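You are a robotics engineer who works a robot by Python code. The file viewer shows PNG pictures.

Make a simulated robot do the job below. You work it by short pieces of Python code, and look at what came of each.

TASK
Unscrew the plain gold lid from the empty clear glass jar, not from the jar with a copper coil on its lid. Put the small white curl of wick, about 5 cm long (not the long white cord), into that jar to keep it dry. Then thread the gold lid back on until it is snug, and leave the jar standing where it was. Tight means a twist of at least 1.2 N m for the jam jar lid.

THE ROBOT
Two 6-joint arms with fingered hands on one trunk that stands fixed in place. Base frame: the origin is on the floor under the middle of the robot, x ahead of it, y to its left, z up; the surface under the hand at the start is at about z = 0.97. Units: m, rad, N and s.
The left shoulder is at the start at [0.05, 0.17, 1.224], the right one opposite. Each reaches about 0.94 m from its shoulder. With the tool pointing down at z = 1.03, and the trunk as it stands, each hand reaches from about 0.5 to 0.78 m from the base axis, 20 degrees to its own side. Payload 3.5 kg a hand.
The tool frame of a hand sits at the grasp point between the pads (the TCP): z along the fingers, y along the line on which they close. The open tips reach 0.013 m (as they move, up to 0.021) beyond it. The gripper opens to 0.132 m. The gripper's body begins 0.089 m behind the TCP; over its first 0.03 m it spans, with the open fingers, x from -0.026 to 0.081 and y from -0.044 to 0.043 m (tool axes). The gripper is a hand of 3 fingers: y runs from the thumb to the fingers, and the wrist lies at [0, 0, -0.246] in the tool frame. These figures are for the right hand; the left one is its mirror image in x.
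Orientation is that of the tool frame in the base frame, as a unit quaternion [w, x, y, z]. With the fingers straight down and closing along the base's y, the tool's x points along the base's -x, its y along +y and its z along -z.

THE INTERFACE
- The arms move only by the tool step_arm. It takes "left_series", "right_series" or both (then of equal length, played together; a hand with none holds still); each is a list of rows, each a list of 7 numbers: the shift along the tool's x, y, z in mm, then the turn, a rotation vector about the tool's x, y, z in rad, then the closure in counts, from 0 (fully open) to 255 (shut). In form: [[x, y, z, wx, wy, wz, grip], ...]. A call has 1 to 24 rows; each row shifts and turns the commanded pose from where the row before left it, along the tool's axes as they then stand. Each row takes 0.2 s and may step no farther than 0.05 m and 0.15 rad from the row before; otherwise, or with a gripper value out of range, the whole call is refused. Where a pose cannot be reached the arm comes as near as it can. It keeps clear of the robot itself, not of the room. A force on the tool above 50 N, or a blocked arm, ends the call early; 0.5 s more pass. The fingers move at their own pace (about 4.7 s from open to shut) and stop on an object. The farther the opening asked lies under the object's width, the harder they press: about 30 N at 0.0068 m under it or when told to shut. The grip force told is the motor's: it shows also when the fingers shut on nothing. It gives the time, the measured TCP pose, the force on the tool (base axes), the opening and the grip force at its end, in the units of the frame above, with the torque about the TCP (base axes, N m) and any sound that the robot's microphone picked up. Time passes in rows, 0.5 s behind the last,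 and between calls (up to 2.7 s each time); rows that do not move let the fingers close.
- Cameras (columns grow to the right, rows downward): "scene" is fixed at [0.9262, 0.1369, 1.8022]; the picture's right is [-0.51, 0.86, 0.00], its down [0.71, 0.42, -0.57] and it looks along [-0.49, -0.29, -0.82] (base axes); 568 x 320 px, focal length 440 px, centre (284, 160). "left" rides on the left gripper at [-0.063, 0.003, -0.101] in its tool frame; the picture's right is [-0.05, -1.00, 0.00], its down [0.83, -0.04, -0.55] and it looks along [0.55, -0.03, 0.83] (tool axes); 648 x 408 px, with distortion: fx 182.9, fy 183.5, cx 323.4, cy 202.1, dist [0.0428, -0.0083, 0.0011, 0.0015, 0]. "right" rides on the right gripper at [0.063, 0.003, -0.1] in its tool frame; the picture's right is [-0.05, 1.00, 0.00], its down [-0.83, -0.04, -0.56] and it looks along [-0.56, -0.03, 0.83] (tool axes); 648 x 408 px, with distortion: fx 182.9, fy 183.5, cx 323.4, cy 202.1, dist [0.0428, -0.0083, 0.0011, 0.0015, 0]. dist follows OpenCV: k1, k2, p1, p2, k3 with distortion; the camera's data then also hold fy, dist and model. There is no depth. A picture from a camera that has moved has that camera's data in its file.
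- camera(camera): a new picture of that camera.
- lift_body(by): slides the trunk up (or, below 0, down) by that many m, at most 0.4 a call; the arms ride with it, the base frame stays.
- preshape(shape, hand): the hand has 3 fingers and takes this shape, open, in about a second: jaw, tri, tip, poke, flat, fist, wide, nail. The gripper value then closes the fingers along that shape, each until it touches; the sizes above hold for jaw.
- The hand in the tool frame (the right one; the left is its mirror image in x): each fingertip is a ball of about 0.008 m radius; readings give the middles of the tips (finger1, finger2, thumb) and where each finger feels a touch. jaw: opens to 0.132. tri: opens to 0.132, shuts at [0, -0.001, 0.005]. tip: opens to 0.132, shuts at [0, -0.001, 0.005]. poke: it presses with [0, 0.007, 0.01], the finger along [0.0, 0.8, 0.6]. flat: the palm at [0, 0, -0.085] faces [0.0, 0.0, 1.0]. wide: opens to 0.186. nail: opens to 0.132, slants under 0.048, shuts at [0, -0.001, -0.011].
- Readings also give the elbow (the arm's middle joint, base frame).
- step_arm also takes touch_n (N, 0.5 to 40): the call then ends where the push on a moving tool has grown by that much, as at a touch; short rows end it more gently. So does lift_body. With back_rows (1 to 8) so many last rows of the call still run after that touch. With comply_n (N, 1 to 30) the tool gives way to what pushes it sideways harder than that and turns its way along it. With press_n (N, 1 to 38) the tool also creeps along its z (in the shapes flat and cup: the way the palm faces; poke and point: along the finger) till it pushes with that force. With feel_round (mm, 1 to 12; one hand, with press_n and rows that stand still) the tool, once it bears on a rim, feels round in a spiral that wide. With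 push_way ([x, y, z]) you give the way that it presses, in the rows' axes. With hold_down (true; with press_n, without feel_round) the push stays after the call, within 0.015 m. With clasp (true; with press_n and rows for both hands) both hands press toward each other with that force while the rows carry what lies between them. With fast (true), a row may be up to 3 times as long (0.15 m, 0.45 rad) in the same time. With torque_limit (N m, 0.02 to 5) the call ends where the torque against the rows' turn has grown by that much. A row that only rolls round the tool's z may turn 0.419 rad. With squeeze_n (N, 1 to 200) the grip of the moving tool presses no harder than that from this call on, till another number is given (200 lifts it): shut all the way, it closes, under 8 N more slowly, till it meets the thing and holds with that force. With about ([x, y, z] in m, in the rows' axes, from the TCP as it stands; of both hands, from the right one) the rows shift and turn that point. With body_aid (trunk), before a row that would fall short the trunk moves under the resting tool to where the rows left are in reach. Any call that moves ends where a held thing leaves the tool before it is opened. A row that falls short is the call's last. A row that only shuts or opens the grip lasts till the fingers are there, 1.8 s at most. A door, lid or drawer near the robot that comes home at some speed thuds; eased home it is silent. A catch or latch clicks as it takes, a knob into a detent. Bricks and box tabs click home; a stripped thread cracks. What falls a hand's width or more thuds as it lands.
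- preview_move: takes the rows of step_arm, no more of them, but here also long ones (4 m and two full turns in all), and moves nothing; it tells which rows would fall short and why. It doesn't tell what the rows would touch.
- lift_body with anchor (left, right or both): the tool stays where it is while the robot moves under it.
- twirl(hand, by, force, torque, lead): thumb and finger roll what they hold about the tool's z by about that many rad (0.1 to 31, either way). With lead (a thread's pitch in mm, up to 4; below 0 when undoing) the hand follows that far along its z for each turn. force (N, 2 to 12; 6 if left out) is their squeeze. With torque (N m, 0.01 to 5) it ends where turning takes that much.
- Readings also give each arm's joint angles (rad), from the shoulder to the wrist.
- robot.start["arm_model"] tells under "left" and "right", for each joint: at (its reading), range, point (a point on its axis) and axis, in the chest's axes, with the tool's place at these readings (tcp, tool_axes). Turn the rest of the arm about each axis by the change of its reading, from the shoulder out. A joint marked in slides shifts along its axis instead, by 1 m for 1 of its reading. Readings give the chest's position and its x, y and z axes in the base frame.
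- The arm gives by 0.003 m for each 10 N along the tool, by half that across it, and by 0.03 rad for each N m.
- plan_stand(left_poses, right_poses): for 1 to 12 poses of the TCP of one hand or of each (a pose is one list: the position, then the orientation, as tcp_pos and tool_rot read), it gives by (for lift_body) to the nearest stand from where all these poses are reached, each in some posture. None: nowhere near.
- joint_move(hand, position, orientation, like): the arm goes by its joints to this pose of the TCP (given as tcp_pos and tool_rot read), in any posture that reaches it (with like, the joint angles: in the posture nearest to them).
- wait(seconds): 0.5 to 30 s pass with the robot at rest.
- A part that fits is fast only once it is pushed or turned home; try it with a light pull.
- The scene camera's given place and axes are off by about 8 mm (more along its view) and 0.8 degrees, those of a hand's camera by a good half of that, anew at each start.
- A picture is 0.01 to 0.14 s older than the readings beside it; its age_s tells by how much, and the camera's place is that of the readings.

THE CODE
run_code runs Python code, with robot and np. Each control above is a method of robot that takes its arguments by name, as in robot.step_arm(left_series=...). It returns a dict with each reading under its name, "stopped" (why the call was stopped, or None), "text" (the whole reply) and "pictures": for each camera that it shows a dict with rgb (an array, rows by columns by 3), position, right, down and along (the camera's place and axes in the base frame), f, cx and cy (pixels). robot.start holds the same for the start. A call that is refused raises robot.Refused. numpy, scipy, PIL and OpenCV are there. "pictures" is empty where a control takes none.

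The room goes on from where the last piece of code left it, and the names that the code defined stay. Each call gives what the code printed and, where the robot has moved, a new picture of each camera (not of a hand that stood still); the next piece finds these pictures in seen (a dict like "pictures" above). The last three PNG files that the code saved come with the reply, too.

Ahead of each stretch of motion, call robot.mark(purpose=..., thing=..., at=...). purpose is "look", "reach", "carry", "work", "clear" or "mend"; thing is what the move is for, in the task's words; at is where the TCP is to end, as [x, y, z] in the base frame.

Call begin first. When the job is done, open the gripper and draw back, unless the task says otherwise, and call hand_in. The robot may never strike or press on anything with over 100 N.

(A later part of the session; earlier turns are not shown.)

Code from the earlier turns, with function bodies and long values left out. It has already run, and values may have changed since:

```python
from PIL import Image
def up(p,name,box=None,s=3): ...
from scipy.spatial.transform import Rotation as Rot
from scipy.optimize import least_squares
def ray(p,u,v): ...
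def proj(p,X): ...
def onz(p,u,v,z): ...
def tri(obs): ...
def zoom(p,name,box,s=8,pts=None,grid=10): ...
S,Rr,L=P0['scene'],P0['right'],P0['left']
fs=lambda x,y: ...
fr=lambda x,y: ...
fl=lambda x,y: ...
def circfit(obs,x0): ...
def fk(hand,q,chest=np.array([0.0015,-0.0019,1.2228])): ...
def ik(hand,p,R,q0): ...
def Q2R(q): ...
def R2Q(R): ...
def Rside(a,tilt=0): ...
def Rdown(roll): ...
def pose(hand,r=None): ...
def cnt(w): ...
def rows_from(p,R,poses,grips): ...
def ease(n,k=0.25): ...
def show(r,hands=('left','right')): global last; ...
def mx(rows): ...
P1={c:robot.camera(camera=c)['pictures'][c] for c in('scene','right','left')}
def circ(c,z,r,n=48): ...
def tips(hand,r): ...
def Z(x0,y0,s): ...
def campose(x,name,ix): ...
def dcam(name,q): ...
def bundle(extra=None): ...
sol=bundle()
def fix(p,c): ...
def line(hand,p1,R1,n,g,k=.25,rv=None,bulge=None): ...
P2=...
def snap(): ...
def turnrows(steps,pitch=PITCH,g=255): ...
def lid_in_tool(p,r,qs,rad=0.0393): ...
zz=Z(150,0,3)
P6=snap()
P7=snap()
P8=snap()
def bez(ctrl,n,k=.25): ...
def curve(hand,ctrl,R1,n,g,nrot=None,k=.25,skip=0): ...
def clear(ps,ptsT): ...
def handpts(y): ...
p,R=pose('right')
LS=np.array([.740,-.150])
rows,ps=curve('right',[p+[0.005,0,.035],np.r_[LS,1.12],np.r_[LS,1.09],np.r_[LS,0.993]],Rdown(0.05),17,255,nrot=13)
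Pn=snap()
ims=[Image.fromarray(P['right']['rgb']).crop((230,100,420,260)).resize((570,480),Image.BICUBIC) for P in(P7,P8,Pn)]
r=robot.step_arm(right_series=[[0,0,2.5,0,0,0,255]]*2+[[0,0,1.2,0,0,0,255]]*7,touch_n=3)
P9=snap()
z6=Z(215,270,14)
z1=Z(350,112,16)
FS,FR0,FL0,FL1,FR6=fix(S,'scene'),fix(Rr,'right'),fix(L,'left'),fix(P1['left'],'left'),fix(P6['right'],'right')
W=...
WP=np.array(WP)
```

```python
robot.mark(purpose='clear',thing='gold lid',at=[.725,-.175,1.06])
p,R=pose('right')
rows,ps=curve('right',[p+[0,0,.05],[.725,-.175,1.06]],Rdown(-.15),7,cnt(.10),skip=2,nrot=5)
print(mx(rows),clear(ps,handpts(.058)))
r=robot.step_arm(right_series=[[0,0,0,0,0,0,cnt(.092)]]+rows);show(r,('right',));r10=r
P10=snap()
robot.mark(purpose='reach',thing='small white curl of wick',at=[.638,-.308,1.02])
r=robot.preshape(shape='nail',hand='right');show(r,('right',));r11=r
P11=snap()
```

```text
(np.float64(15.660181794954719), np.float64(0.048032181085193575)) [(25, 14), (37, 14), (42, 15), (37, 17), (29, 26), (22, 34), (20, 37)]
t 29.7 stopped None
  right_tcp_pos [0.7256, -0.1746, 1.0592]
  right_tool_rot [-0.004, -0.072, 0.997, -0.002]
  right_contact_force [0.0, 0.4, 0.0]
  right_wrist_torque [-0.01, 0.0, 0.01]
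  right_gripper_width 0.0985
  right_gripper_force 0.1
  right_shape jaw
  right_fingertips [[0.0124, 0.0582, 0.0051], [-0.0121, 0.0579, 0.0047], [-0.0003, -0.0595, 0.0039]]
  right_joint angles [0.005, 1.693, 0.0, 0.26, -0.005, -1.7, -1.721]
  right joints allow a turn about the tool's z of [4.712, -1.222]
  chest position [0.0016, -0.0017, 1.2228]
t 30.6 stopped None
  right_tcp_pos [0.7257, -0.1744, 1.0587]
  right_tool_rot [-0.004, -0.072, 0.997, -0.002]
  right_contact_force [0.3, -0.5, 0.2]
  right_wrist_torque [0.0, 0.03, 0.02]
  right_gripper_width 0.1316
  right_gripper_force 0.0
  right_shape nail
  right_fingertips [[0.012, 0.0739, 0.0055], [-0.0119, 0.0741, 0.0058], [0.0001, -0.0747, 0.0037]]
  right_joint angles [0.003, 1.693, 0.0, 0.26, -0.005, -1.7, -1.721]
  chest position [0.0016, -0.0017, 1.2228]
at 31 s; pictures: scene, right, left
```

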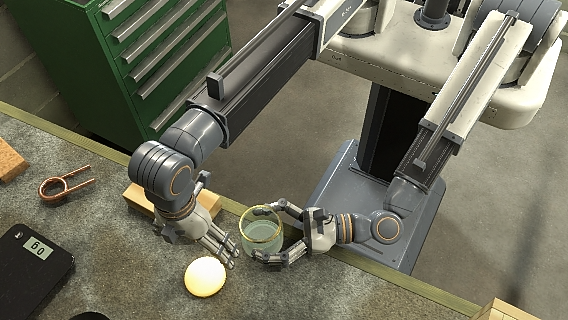

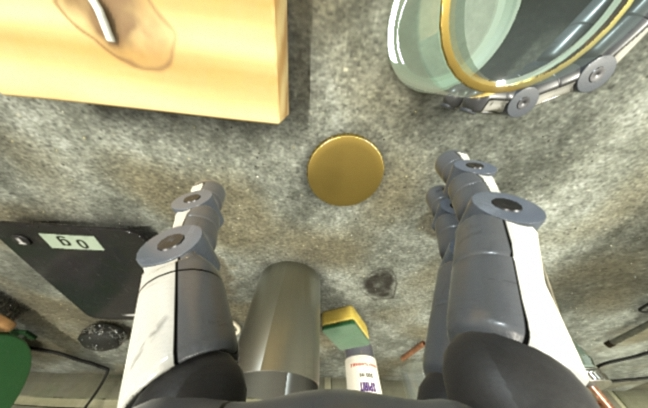

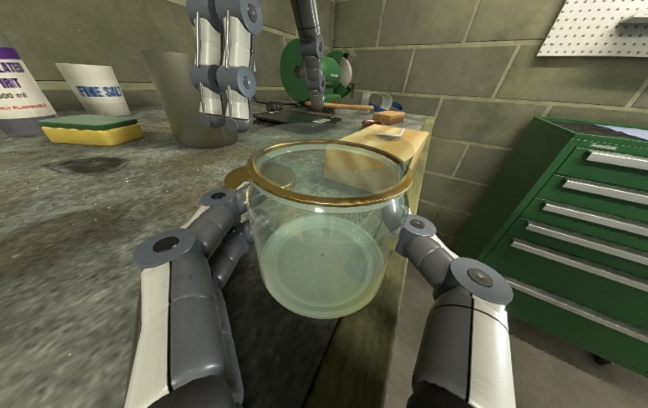

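```python
p,R=pose('right')
WG=np.array([.6380,-.3084]);RW=Rdown(-.96)
rows,ps=curve('right',[p+[-.01,-.06,.012],np.r_[WG+[.01,.01],1.068],np.r_[WG,1.040]],RW,19,cnt(.018))
cl=[clear([q],handpts(max(.02,.075-.0028*i)))[0] for i,q in enumerate(ps)];print(mx(rows),cl)
t=robot.preview_move(right_series=rows)['text'];print(t)
if t.startswith('every row') and min(c[0] for c in cl)>=12:
    r=robot.step_arm(right_series=rows);show(r,('right',));r12=r
    P12=snap()
    model=np.r_[WP,tips('right',r),np.c_[tips('right',r)[:,:2],np.full(3,1.015)]]
    zoom(P12['left'],'a.png',(340,70,460,160),10,proj(fix(P12['left'],'left'),model))
    zoom(P12['right'],'b.png',(240,110,420,250),7,proj(fix(P12['right'],'right'),model))
```

```text
(np.float64(11.893664359303353), np.float64(0.0536380728314133)) [(17, 38), (15, 38), (13, 40), (13, 41), (17, 42), (25, 42), (36, 41), (45, 41), (51, 40), (57, 40), (64, 39), (72, 37), (82, 35), (92, 32), (102, 28), (110, 23), (116, 19), (119, 16), (121, 15)]
every row is in reach
right fingertips at the last pose, as now bent (base frame): [[0.57, -0.276, 1.034], [0.584, -0.256, 1.034], [0.699, -0.352, 1.036]]
t 34.8 stopped None
  right_tcp_pos [0.638, -0.3074, 1.0408]
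  right_tool_rot [-0.001, -0.463, 0.887, -0.001]
  right_contact_force [0.5, -0.3, -0.3]
  right_wrist_torque [0.02, 0.0, 0.0]
  right_gripper_width 0.0171
  right_gripper_force 0.1
  right_shape nail
  right_fingertips [[0.012, 0.0166, -0.0111], [-0.0118, 0.0166, -0.011], [0.0, -0.0182, -0.0121]]
  right_joint angles [0.23, 1.677, 0.0, 0.187, -0.002, -1.677, -2.765]
  right joints allow a turn about the tool's z of [5.76, -0.175]
  chest position [0.0014, -0.0019, 1.2228]
at 35 s; pictures: scene, right, a.png, b.png
```

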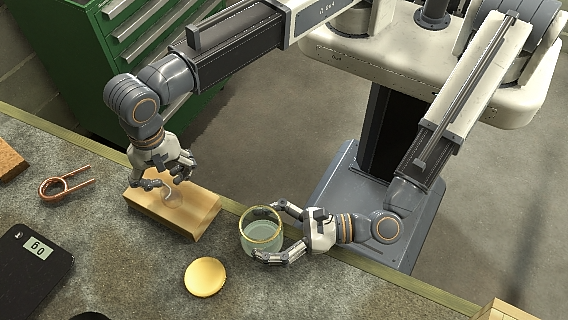

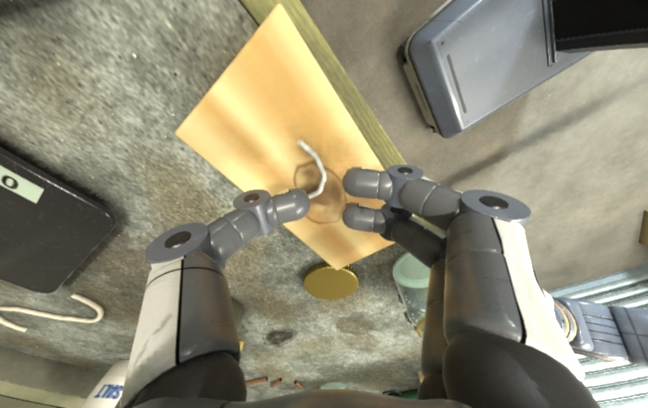

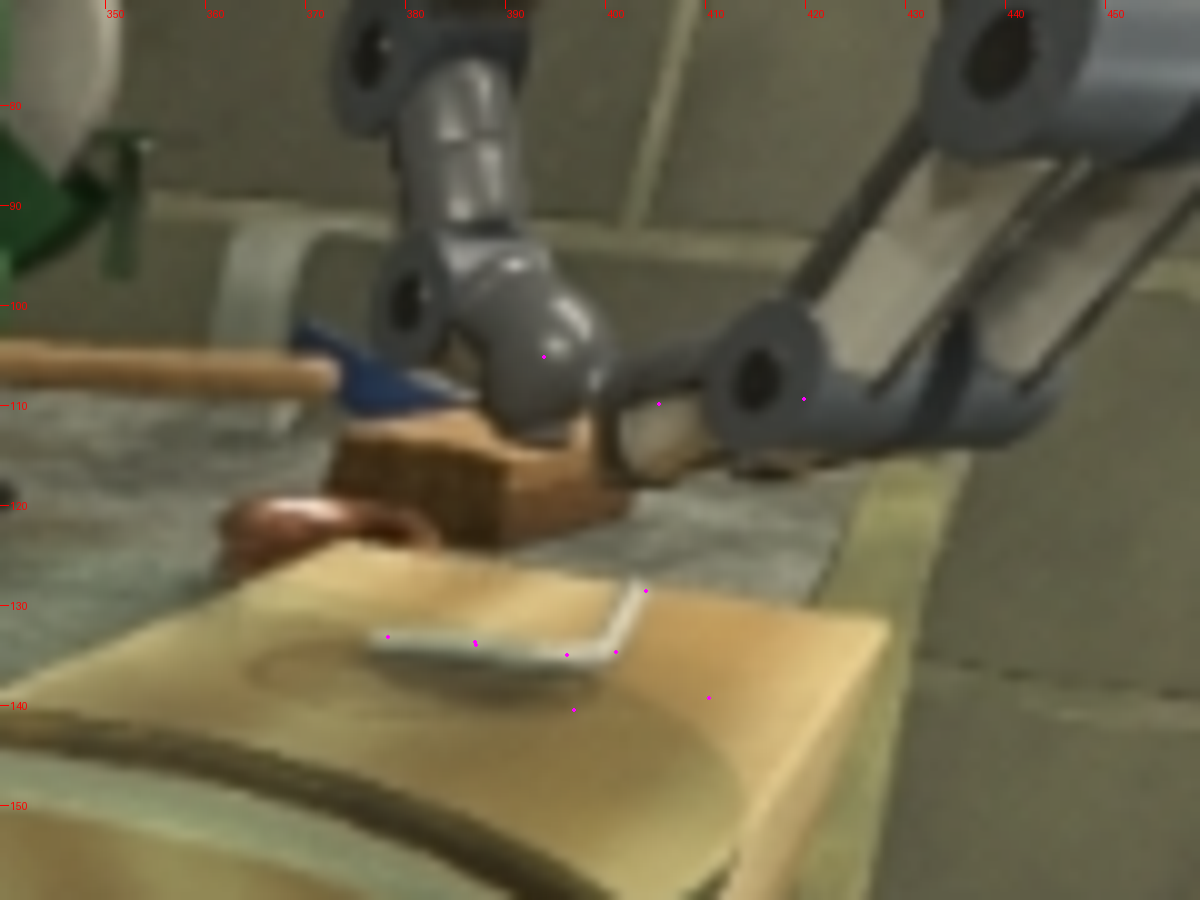

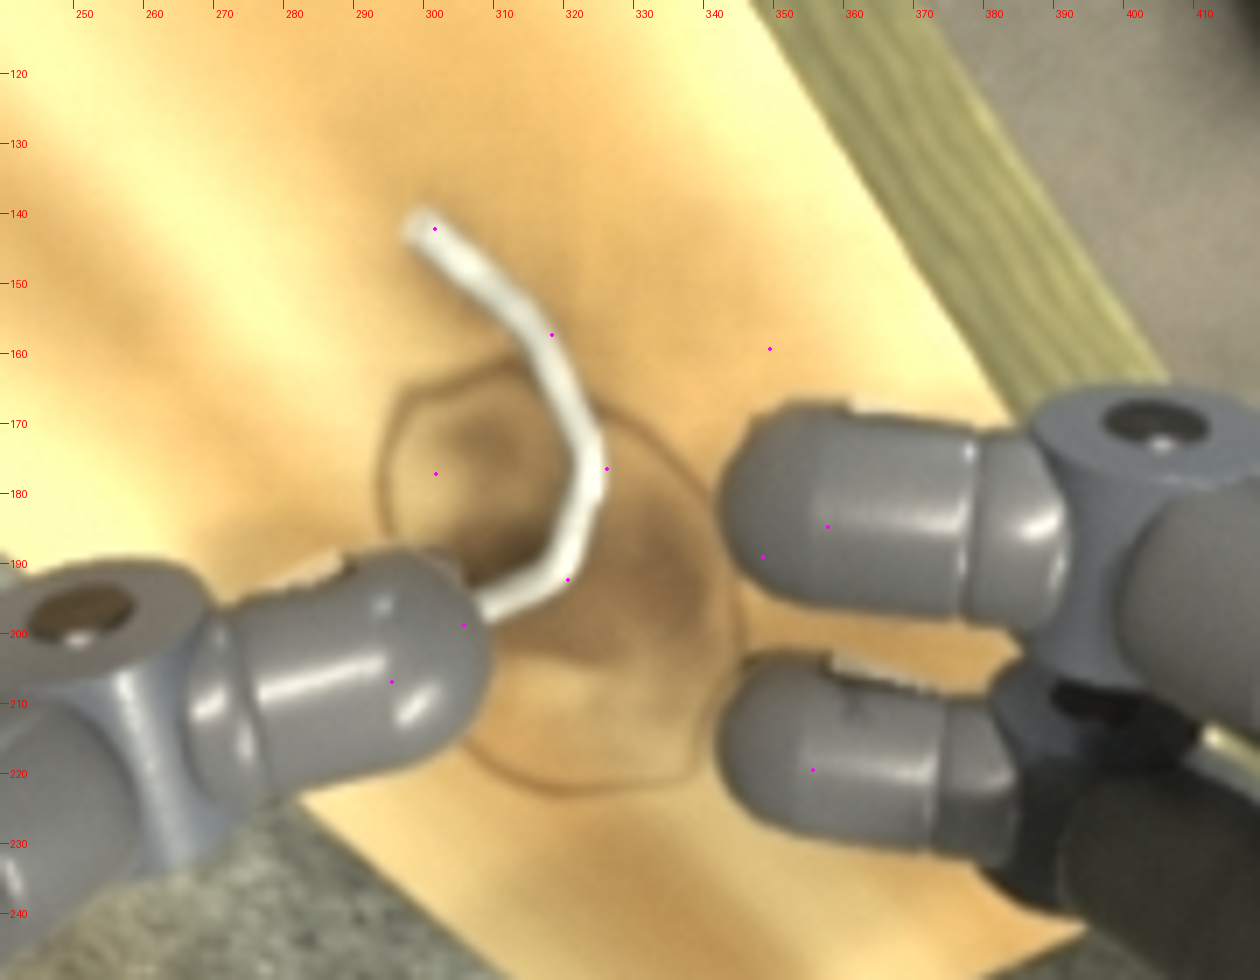

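```python
z12=Z(240,110,7);zl12=Z(340,70,10);F12=fix(P12['right'],'right');FL12=fix(P12['left'],'left')
obs={'A':(z12(420,222),zl12(638,582)),'k1':(z12(528,318),zl12(606,654)),'k2':(z12(592,462),None),'k3':(z12(560,578),None)}
for k,(a,b) in obs.items():
    print(k,onz(F12,*a,1.021 if k=='A' else 1.015),tri([(F12,*a)]+W[k]+([(FL12,*b)] if b else [])))
print('corners',onz(F12,176,133,1.012),onz(F12,279,3,1.012),onz(F12,337,270,1.012))
k1=onz(F12,*obs['k1'][0],1.015);k2=onz(F12,*obs['k2'][0],1.015)
tg=(k2-k1)/np.linalg.norm(k2-k1);print(tg,np.arctan2(-tg[1],tg[0]))
o,d=ray(F12,*obs['k2'][0]);print('dia',30/7/183*np.dot(k2-o,F12['along']))
zoom(P11['right'],'a.png',(50,0,190,80),8,proj(fix(P11['right'],'right'),WP))
```

```text
A [ 0.6352 -0.3392  1.021 ] (array([ 0.6347, -0.3384,  1.0218]), [0.001, 0.0001, 0.0008, 0.0013, 0.0017, 0.0011, 0.0015])
k1 [ 0.6346 -0.325   1.015 ] (array([ 0.634 , -0.3233,  1.0153]), [0.0018, 0.0005, 0.0019, 0.0014, 0.0012, 0.0015, 0.0011])
k2 [ 0.639  -0.3088  1.015 ] (array([ 0.6378, -0.3087,  1.017 ]), [0.0011, 0.0008, 0.0009, 0.0015, 0.0018])
k3 [ 0.6504 -0.2998  1.015 ] (array([ 0.6488, -0.3009,  1.0182]), [0.0006, 0.0014, 0.0006, 0.0012, 0.0014])
corners [ 0.6976 -0.39    1.012 ] [ 0.603  -0.3907  1.012 ] [ 0.6976 -0.2094  1.012 ]
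[0.2652 0.9642 0.    ] -1.3023954902516386
dia 0.003159230505570904
at 35 s; pictures: a.png
```

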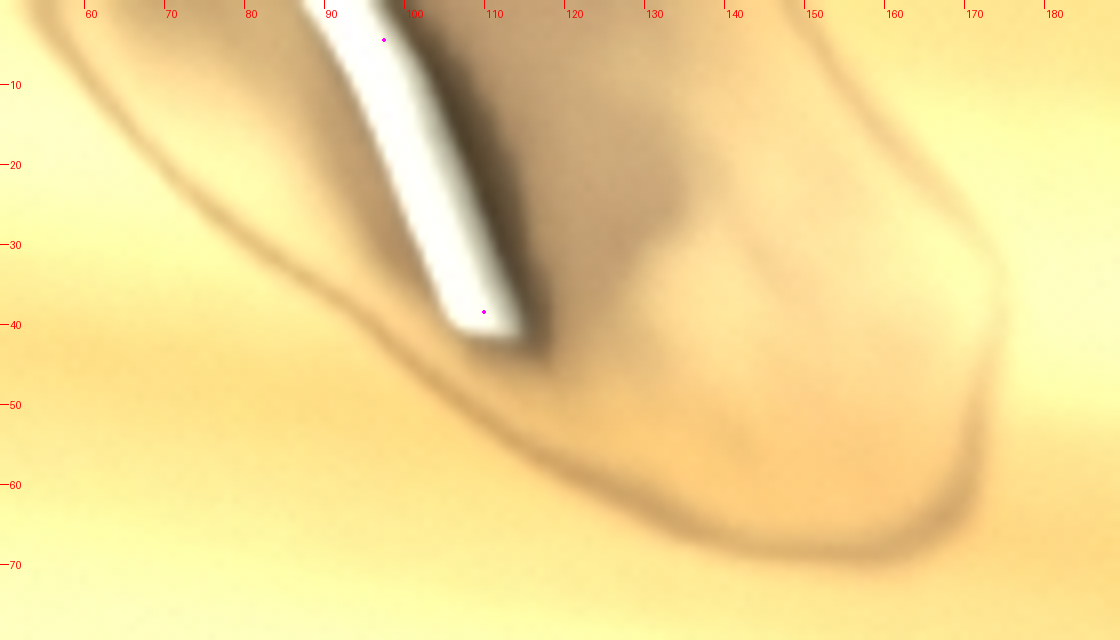

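```python
RW=Rdown(-1.15);c=k1+tg*.0078+RW[:,1]*.0008
robot.mark(purpose='reach',thing='small white curl of wick',at=[float(c[0]),float(c[1]),1.012])
p,R=pose('right')
rows,ps=curve('right',[[c[0],c[1],1.032],[c[0],c[1],1.017]],RW,7,cnt(.018),nrot=5)
t=robot.preview_move(right_series=rows)['text'];print(t)
if t.startswith('every row'):
    r=robot.step_arm(right_series=rows,touch_n=3);show(r,('right',));r13=r
    P13=snap()
    zoom(P13['left'],'a.png',(340,70,460,160),10)
    zoom(P13['right'],'b.png',(240,120,420,260),7,proj(fix(P13['right'],'right'),np.c_[tips('right',r)[:,:2],np.full(3,1.014)]))
```

```text
every row is in reach
right fingertips at the last pose, as now bent (base frame): [[0.615, -0.322, 1.027], [0.625, -0.3, 1.027], [0.652, -0.326, 1.028]]
t 36.6 stopped None
  right_tcp_pos [0.6352, -0.318, 1.0164]
  right_tool_rot [0.001, -0.542, 0.84, 0.001]
  right_contact_force [-0.2, 0.6, 0.1]
  right_wrist_torque [0.0, 0.0, 0.03]
  right_gripper_width 0.0171
  right_gripper_force 0.1
  right_shape nail
  right_fingertips [[0.012, 0.0166, -0.0111], [-0.0118, 0.0166, -0.011], [0.0, -0.0182, -0.0121]]
  right_joint angles [0.25, 1.637, 0.0, 0.185, 0.003, -1.639, -2.967]
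  right joints allow a turn about the tool's z of [5.934, 0.0]
  chest position [0.0014, -0.0019, 1.2228]
at 37 s; pictures: scene, right, a.png, b.png
```

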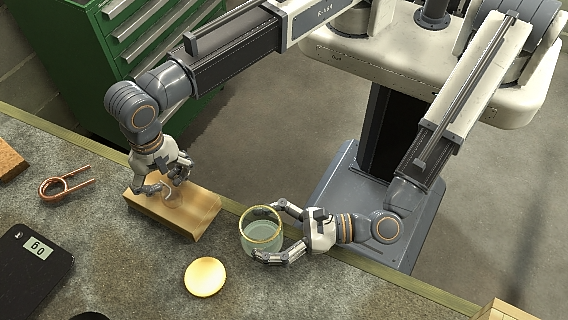

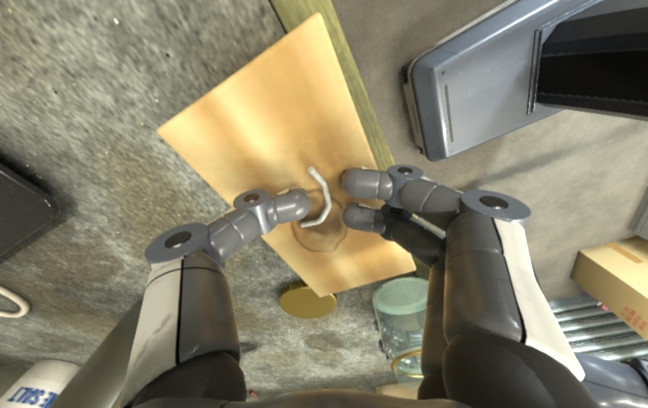

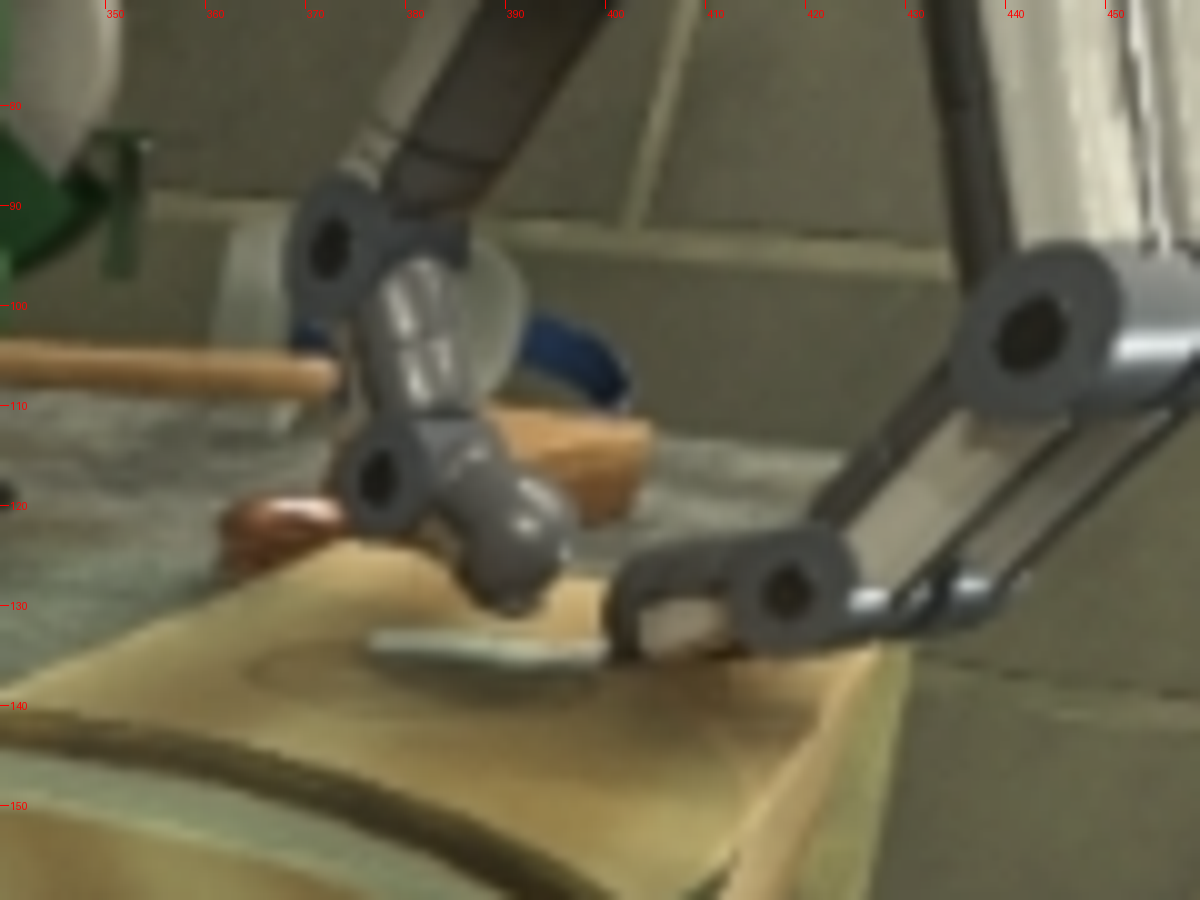

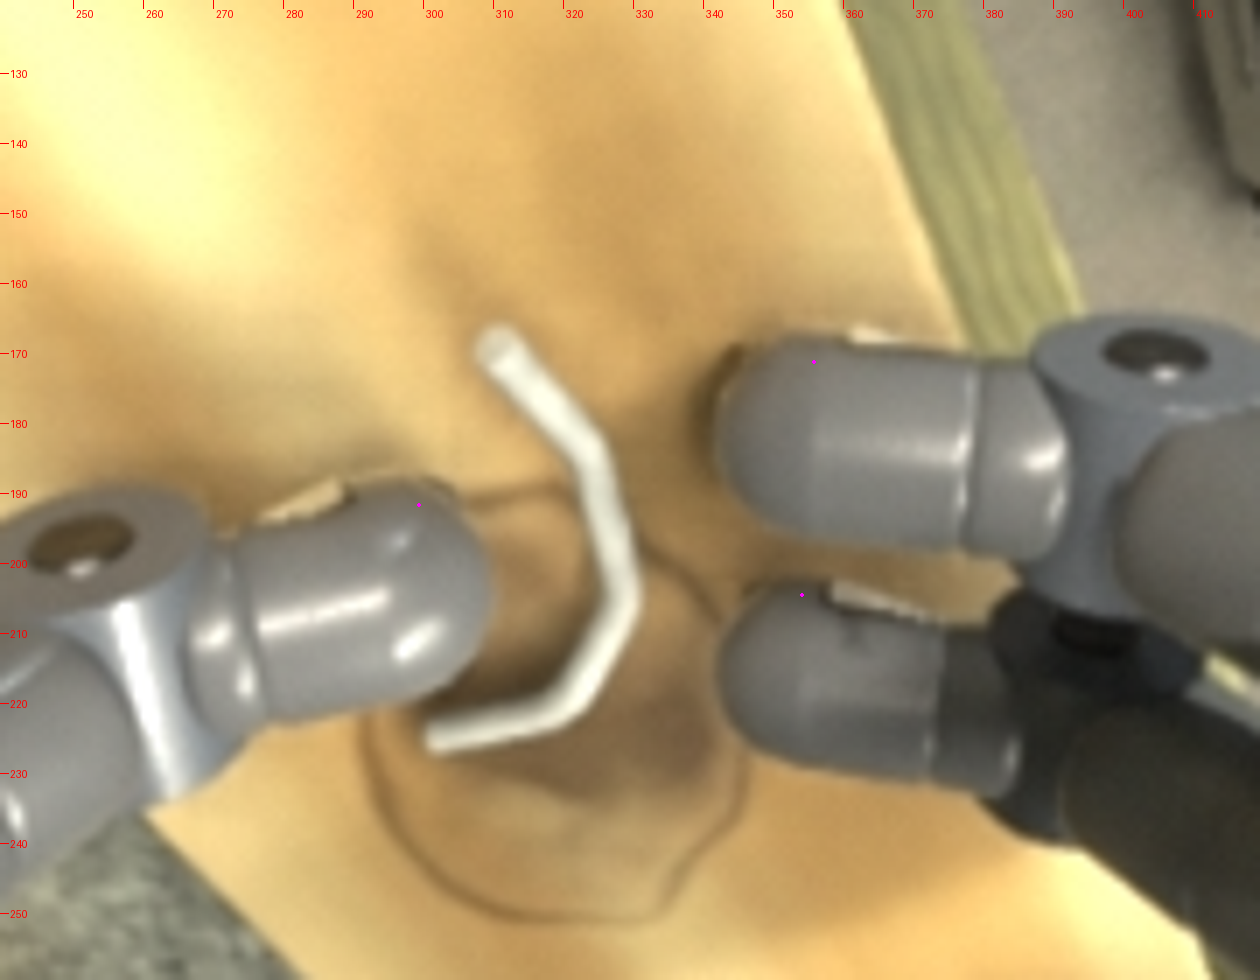

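```python
r=robot.step_arm(right_series=[[0,0,0,0,0,0,cnt(.018)]]*5,press_n=3);show(r,('right',))
r=robot.step_arm(right_series=[[0,0,0,0,0,0,255]]*5,press_n=3,squeeze_n=5);show(r,('right',));r14=r
P14=snap()
zoom(P14['left'],'a.png',(340,70,460,160),8)
zoom(P14['right'],'b.png',(260,140,400,250),8)
```

```text
t 37.9 stopped None
  right_tcp_pos [0.6358, -0.3181, 1.0113]
  right_tool_rot [0.001, -0.542, 0.84, 0.001]
  right_contact_force [-0.3, -1.0, 0.7]
  right_mean force [0.25, 0.38, 0.12]
  right_wrist_torque [0.02, 0.0, -0.02]
  right_gripper_width 0.0171
  right_gripper_force 0.1
  right_shape nail
  right_fingertips [[0.012, 0.0166, -0.0111], [-0.0118, 0.0166, -0.011], [0.0, -0.0182, -0.0121]]
  right_joint angles [0.25, 1.63, 0.0, 0.185, 0.003, -1.63, -2.967]
  right joints allow a turn about the tool's z of [5.934, 0.0]
  chest position [0.0015, -0.0019, 1.2228]
t 39.7 stopped None
  right_tcp_pos [0.6353, -0.3179, 1.011]
  right_tool_rot [0.001, -0.542, 0.84, 0.001]
  right_contact_force [0.6, -0.4, 3.1]
  right_mean force [0.01, -0.04, 2.18]
  right_wrist_torque [-0.01, 0.03, 0.02]
  right_gripper_width 0.0
  right_gripper_force 4.7
  right_shape nail
  right_fingertips [[0.0117, 0.0063, -0.0116], [-0.0124, 0.0066, -0.0115], [-0.0005, -0.0093, -0.0119]]
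  right_touch [[0.009, 0.0019, -0.0035], [-0.0089, 0.0017, -0.0036], [0.0006, -0.0033, -0.0053]]
  right_joint angles [0.25, 1.628, 0.0, 0.183, 0.003, -1.628, -2.967]
  right joints allow a turn about the tool's z of [5.934, 0.0]
  chest position [0.0013, -0.0018, 1.2228]
at 40 s; pictures: scene, right, a.png, b.png
```

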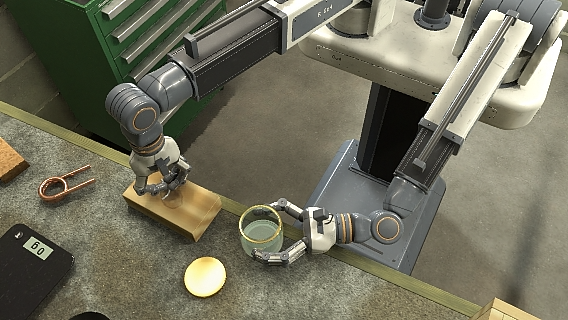

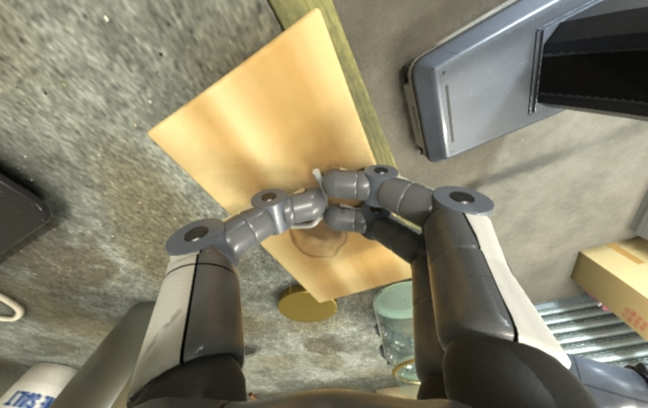

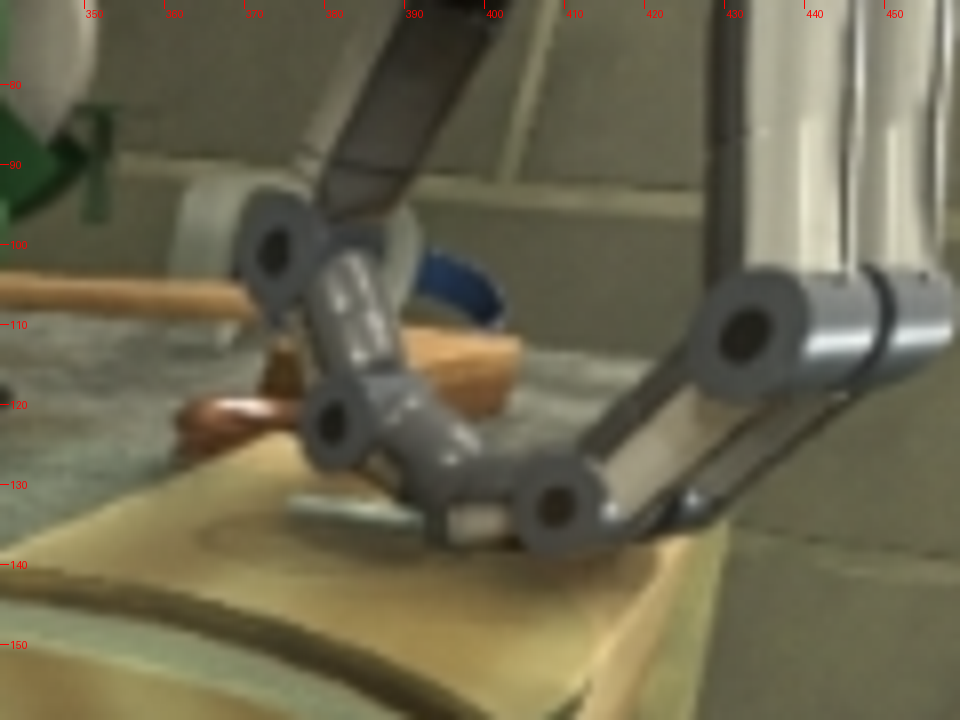

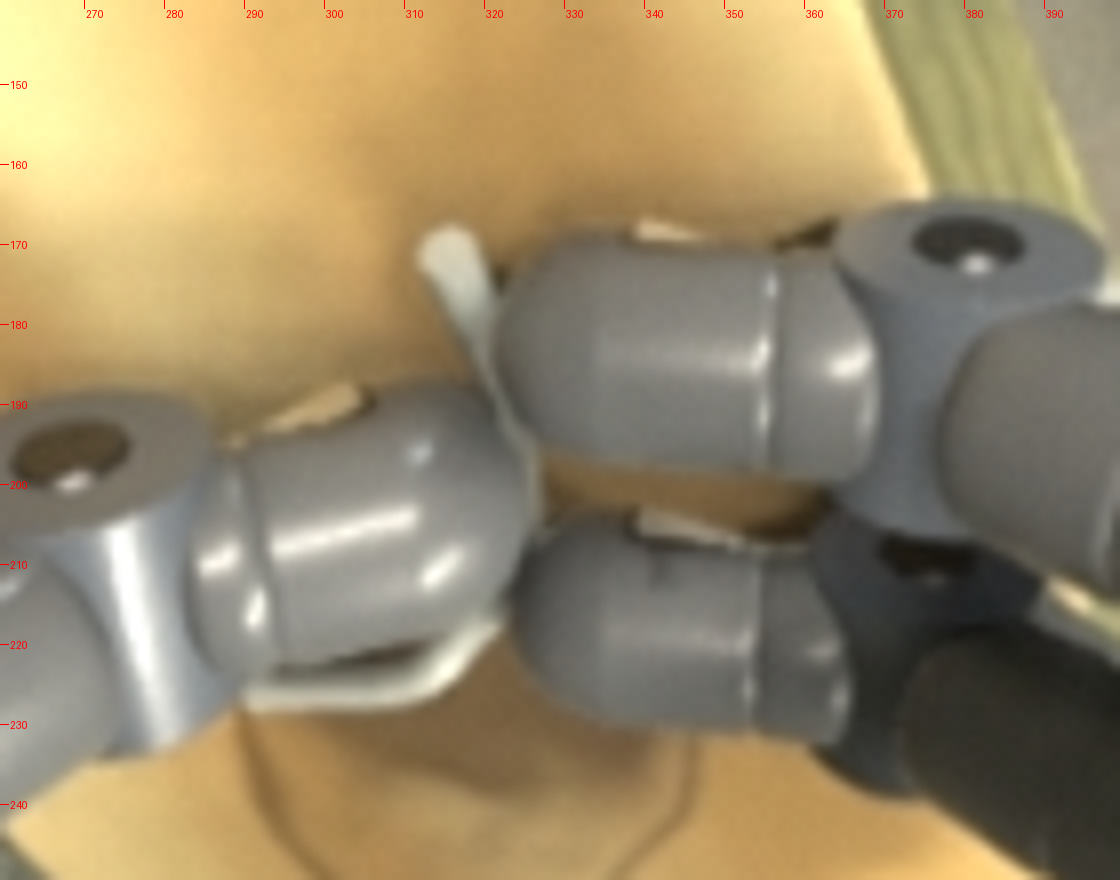

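```python
robot.mark(purpose='carry',thing='small white curl of wick',at=[.629,-.099,1.06])
r=robot.step_arm(right_series=[[0,0,-4,0,0,0,255]]+[[0,0,-8,0,0,0,255]]*4);show(r,('right',));r15=r
P15=snap()
zoom(P15['left'],'a.png',(330,40,470,160),8)
zoom(P15['right'],'b.png',(260,140,400,250),8)
zoom(P15['left'],'c.png',(230,110,430,230),7)
```

```text
t 41.1 stopped None
  right_tcp_pos [0.6365, -0.3185, 1.0453]
  right_tool_rot [0.001, -0.542, 0.84, 0.001]
  right_contact_force [0.7, 0.0, 0.3]
  right_wrist_torque [0.01, 0.0, -0.03]
  right_gripper_width 0.0
  right_gripper_force 4.7
  right_shape nail
  right_fingertips [[0.0117, 0.0063, -0.0116], [-0.0124, 0.0066, -0.0115], [-0.0005, -0.0093, -0.0119]]
  right_touch [[0.0089, 0.0006, -0.0043], [-0.0074, 0.0004, -0.0047], [0.0006, -0.003, -0.0049]]
  right_joint angles [0.25, 1.684, 0.0, 0.187, 0.003, -1.684, -2.967]
  right joints allow a turn about the tool's z of [5.934, 0.0]
  chest position [0.0014, -0.002, 1.2228]
at 41 s; pictures: scene, right, a.png, b.png, c.png
```

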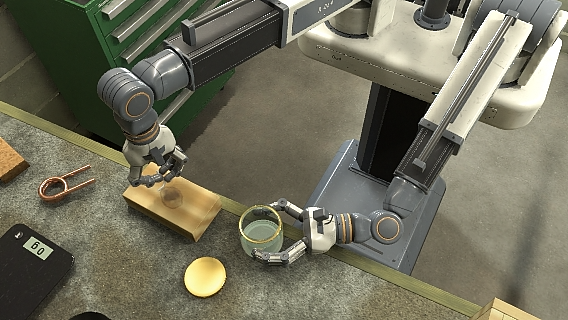

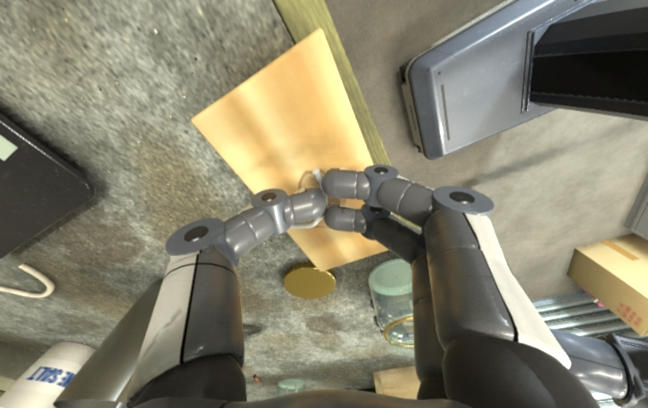

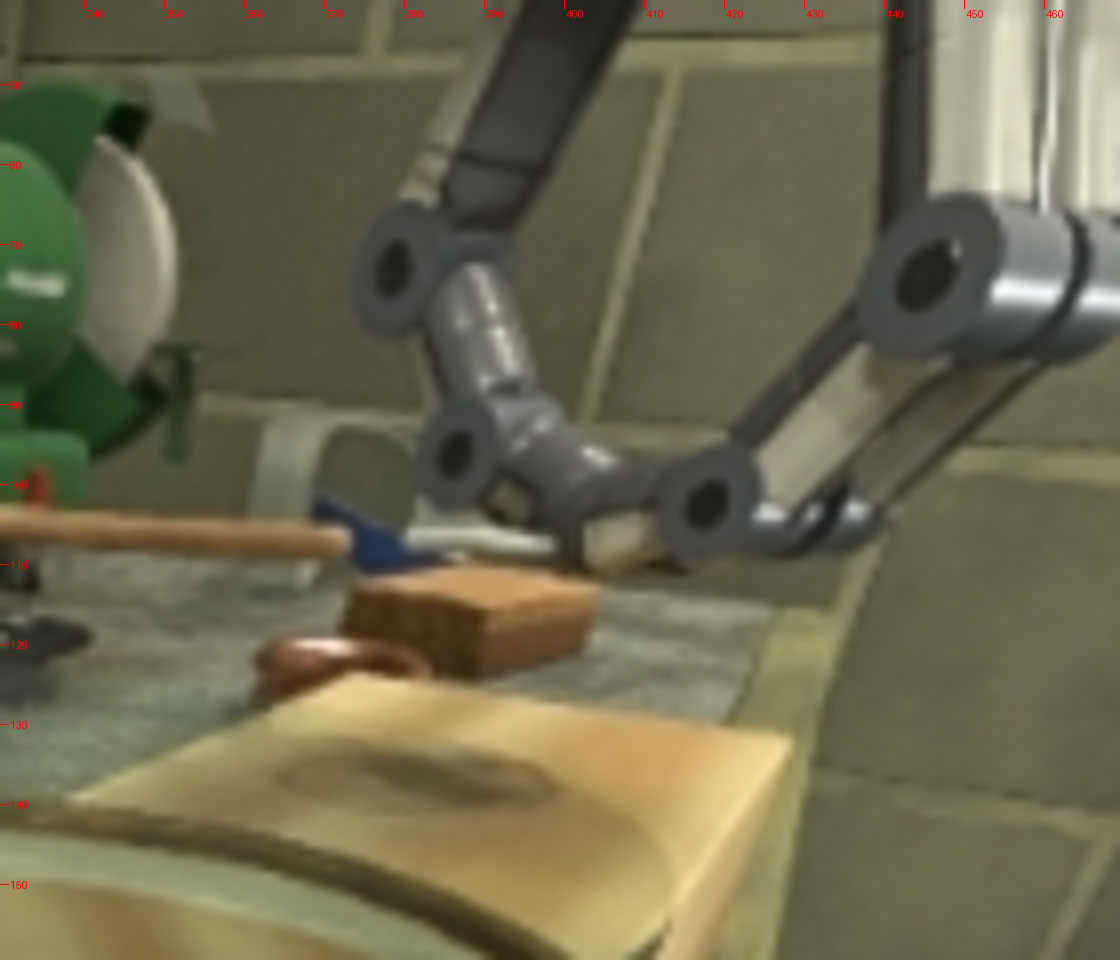

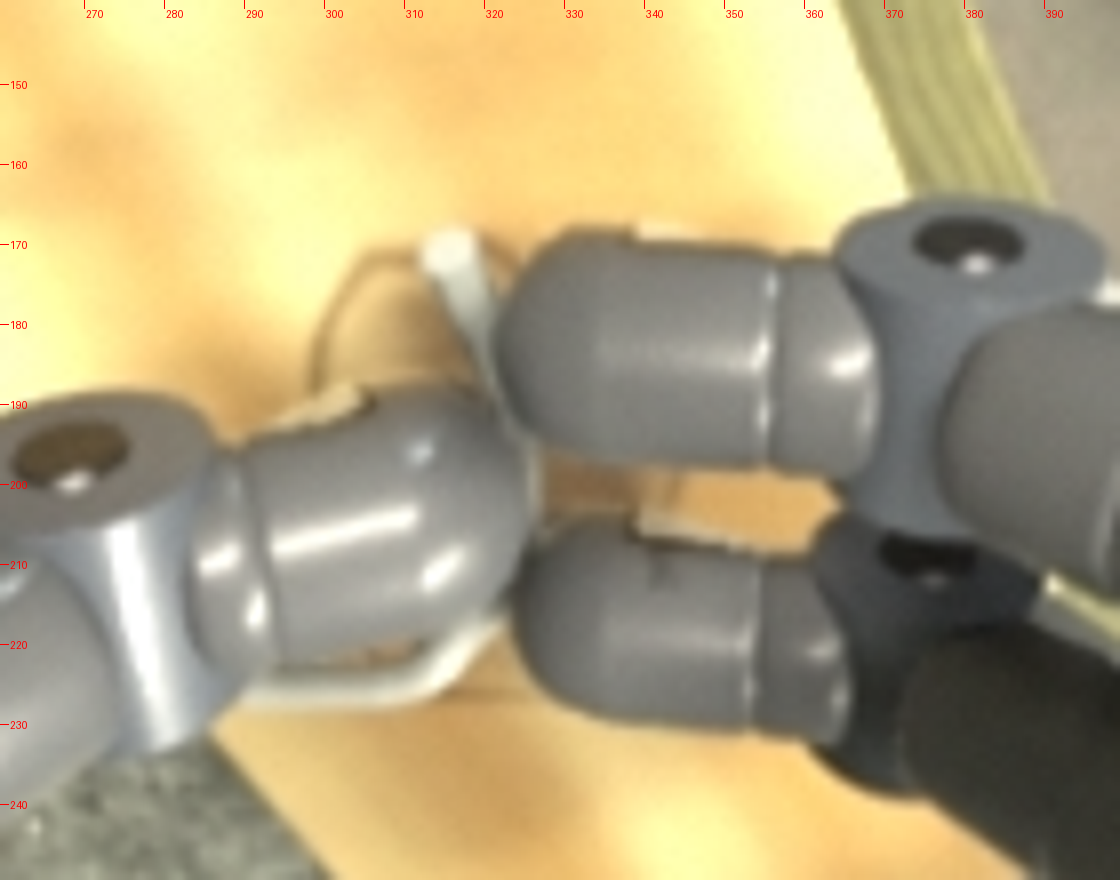

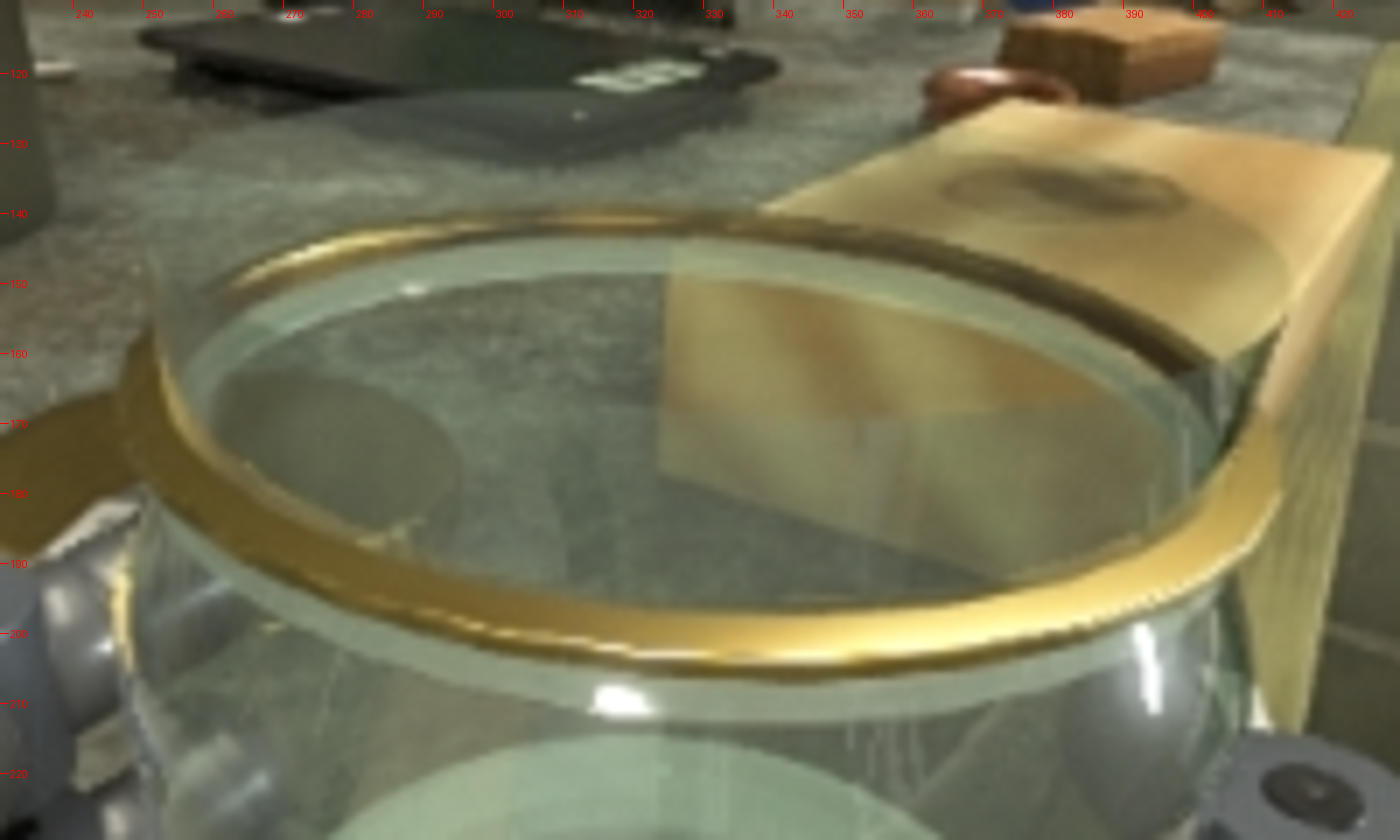

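```python
zc=Z(230,110,7);FL15=fix(P15['left'],'left')
rim=[zc(*q) for q in[(142,215),(200,150),(400,100),(620,86),(900,112),(1100,165),(1240,225),(1290,290),(1222,360),(1050,403),(800,420),(600,405)]]
for z in(1.055,1.057):
    X=np.array([onz(FL15,*q,z) for q in rim]);s=least_squares(lambda x:np.hypot(X[:,0]-x[0],X[:,1]-x[1])-x[2],[.62,-.1,.04]);print(z,s.x,np.std(s.fun))
print('dot now',onz(fix(P8['left'],'left'),*zz(517,767),.9733),'before',onz(fix(P2['left'],'left'),*zz(510,751),.9733))
JN=np.array([.6282,-.0980])
tp=np.r_[JN,1.0615]+RW[:,1]*.0125
p,R=pose('right')
rows,ps=curve('right',[p+[0,.01,.055],tp+[0,-.02,.06],tp],RW,14,255)
print(mx(rows),clear(ps,np.array([[x,y,0.001] for x in(-.025,0,.025) for y in(-.045,-.02,0,.02,.045)])))
t=robot.preview_move(right_series=rows)['text'];print(t)
if t.startswith('every row'):
    robot.mark(purpose='carry',thing='small white curl of wick',at=[float(x) for x in tp])
    r=robot.step_arm(right_series=rows);show(r);r16=r
    P16=snap()
    zoom(P16['left'],'a.png',(200,20,500,240),4,grid=20)
    zoom(P16['right'],'b.png',(240,110,420,270),6)
```

```text
1.055 [ 0.6307 -0.1025  0.0391] 0.0007724514804851498
1.057 [ 0.6269 -0.0957  0.036 ] 0.0007100946651712336
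dot now [ 0.6279 -0.0966  0.9733] before [ 0.6292 -0.1006  0.9733]
(np.float64(24.264424615602763), np.float64(0.0004339365666556307)) [(136, 36), (132, 45), (120, 56), (101, 68), (82, 75), (65, 81), (50, 84), (41, 85), (37, 84), (33, 86), (25, 90), (14, 92), (6, 91), (3, 90)]
every row is in reach
right fingertips at the last pose, as now bent (base frame): [[0.604, -0.102, 1.073], [0.614, -0.08, 1.073], [0.623, -0.097, 1.074]]
t 44.2 stopped None
  left_tcp_pos [0.6304, -0.1007, 1.006]
  left_tool_rot [0.619, 0.344, 0.618, -0.341]
  left_contact_force [-0.1, -1.1, 0.8]
  left_wrist_torque [-0.06, 0.02, 0.04]
  left_gripper_width 0.0737
  left_gripper_force 30.1
  left_shape jaw
  left_fingertips [[-0.0118, 0.0455, 0.0051], [0.0119, 0.0444, 0.0055], [-0.0001, -0.0484, 0.0042]]
  left_touch [[-0.0116, 0.0398, 0.0041], [0.011, 0.0397, 0.004], [0.0001, -0.043, -0.0039]]
  left_joint angles [-0.136, 1.126, 0.0, 0.082, 1.916, -0.953, -0.562]
  right_tcp_pos [0.6144, -0.0932, 1.0619]
  right_tool_rot [0.0, -0.546, 0.838, 0.0]
  right_contact_force [1.0, -0.2, -0.2]
  right_wrist_torque [0.01, -0.01, 0.02]
  right_gripper_width 0.0
  right_gripper_force 5.2
  right_shape nail
  right_fingertips [[0.0117, 0.0063, -0.0116], [-0.0124, 0.0066, -0.0115], [-0.0005, -0.0093, -0.0119]]
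  right_touch [[0.0091, -0.0002, -0.0047], [-0.0077, -0.0002, -0.0046], [0.001, -0.0028, -0.0055]]
  right_joint angles [-0.136, 1.721, 0.0, 0.155, 0.0, -1.721, -2.588]
  right joints allow a turn about the tool's z of [5.585, -0.349]
  chest position [0.0014, -0.0016, 1.2228]
at 44 s; pictures: scene, right, a.png, b.png
```

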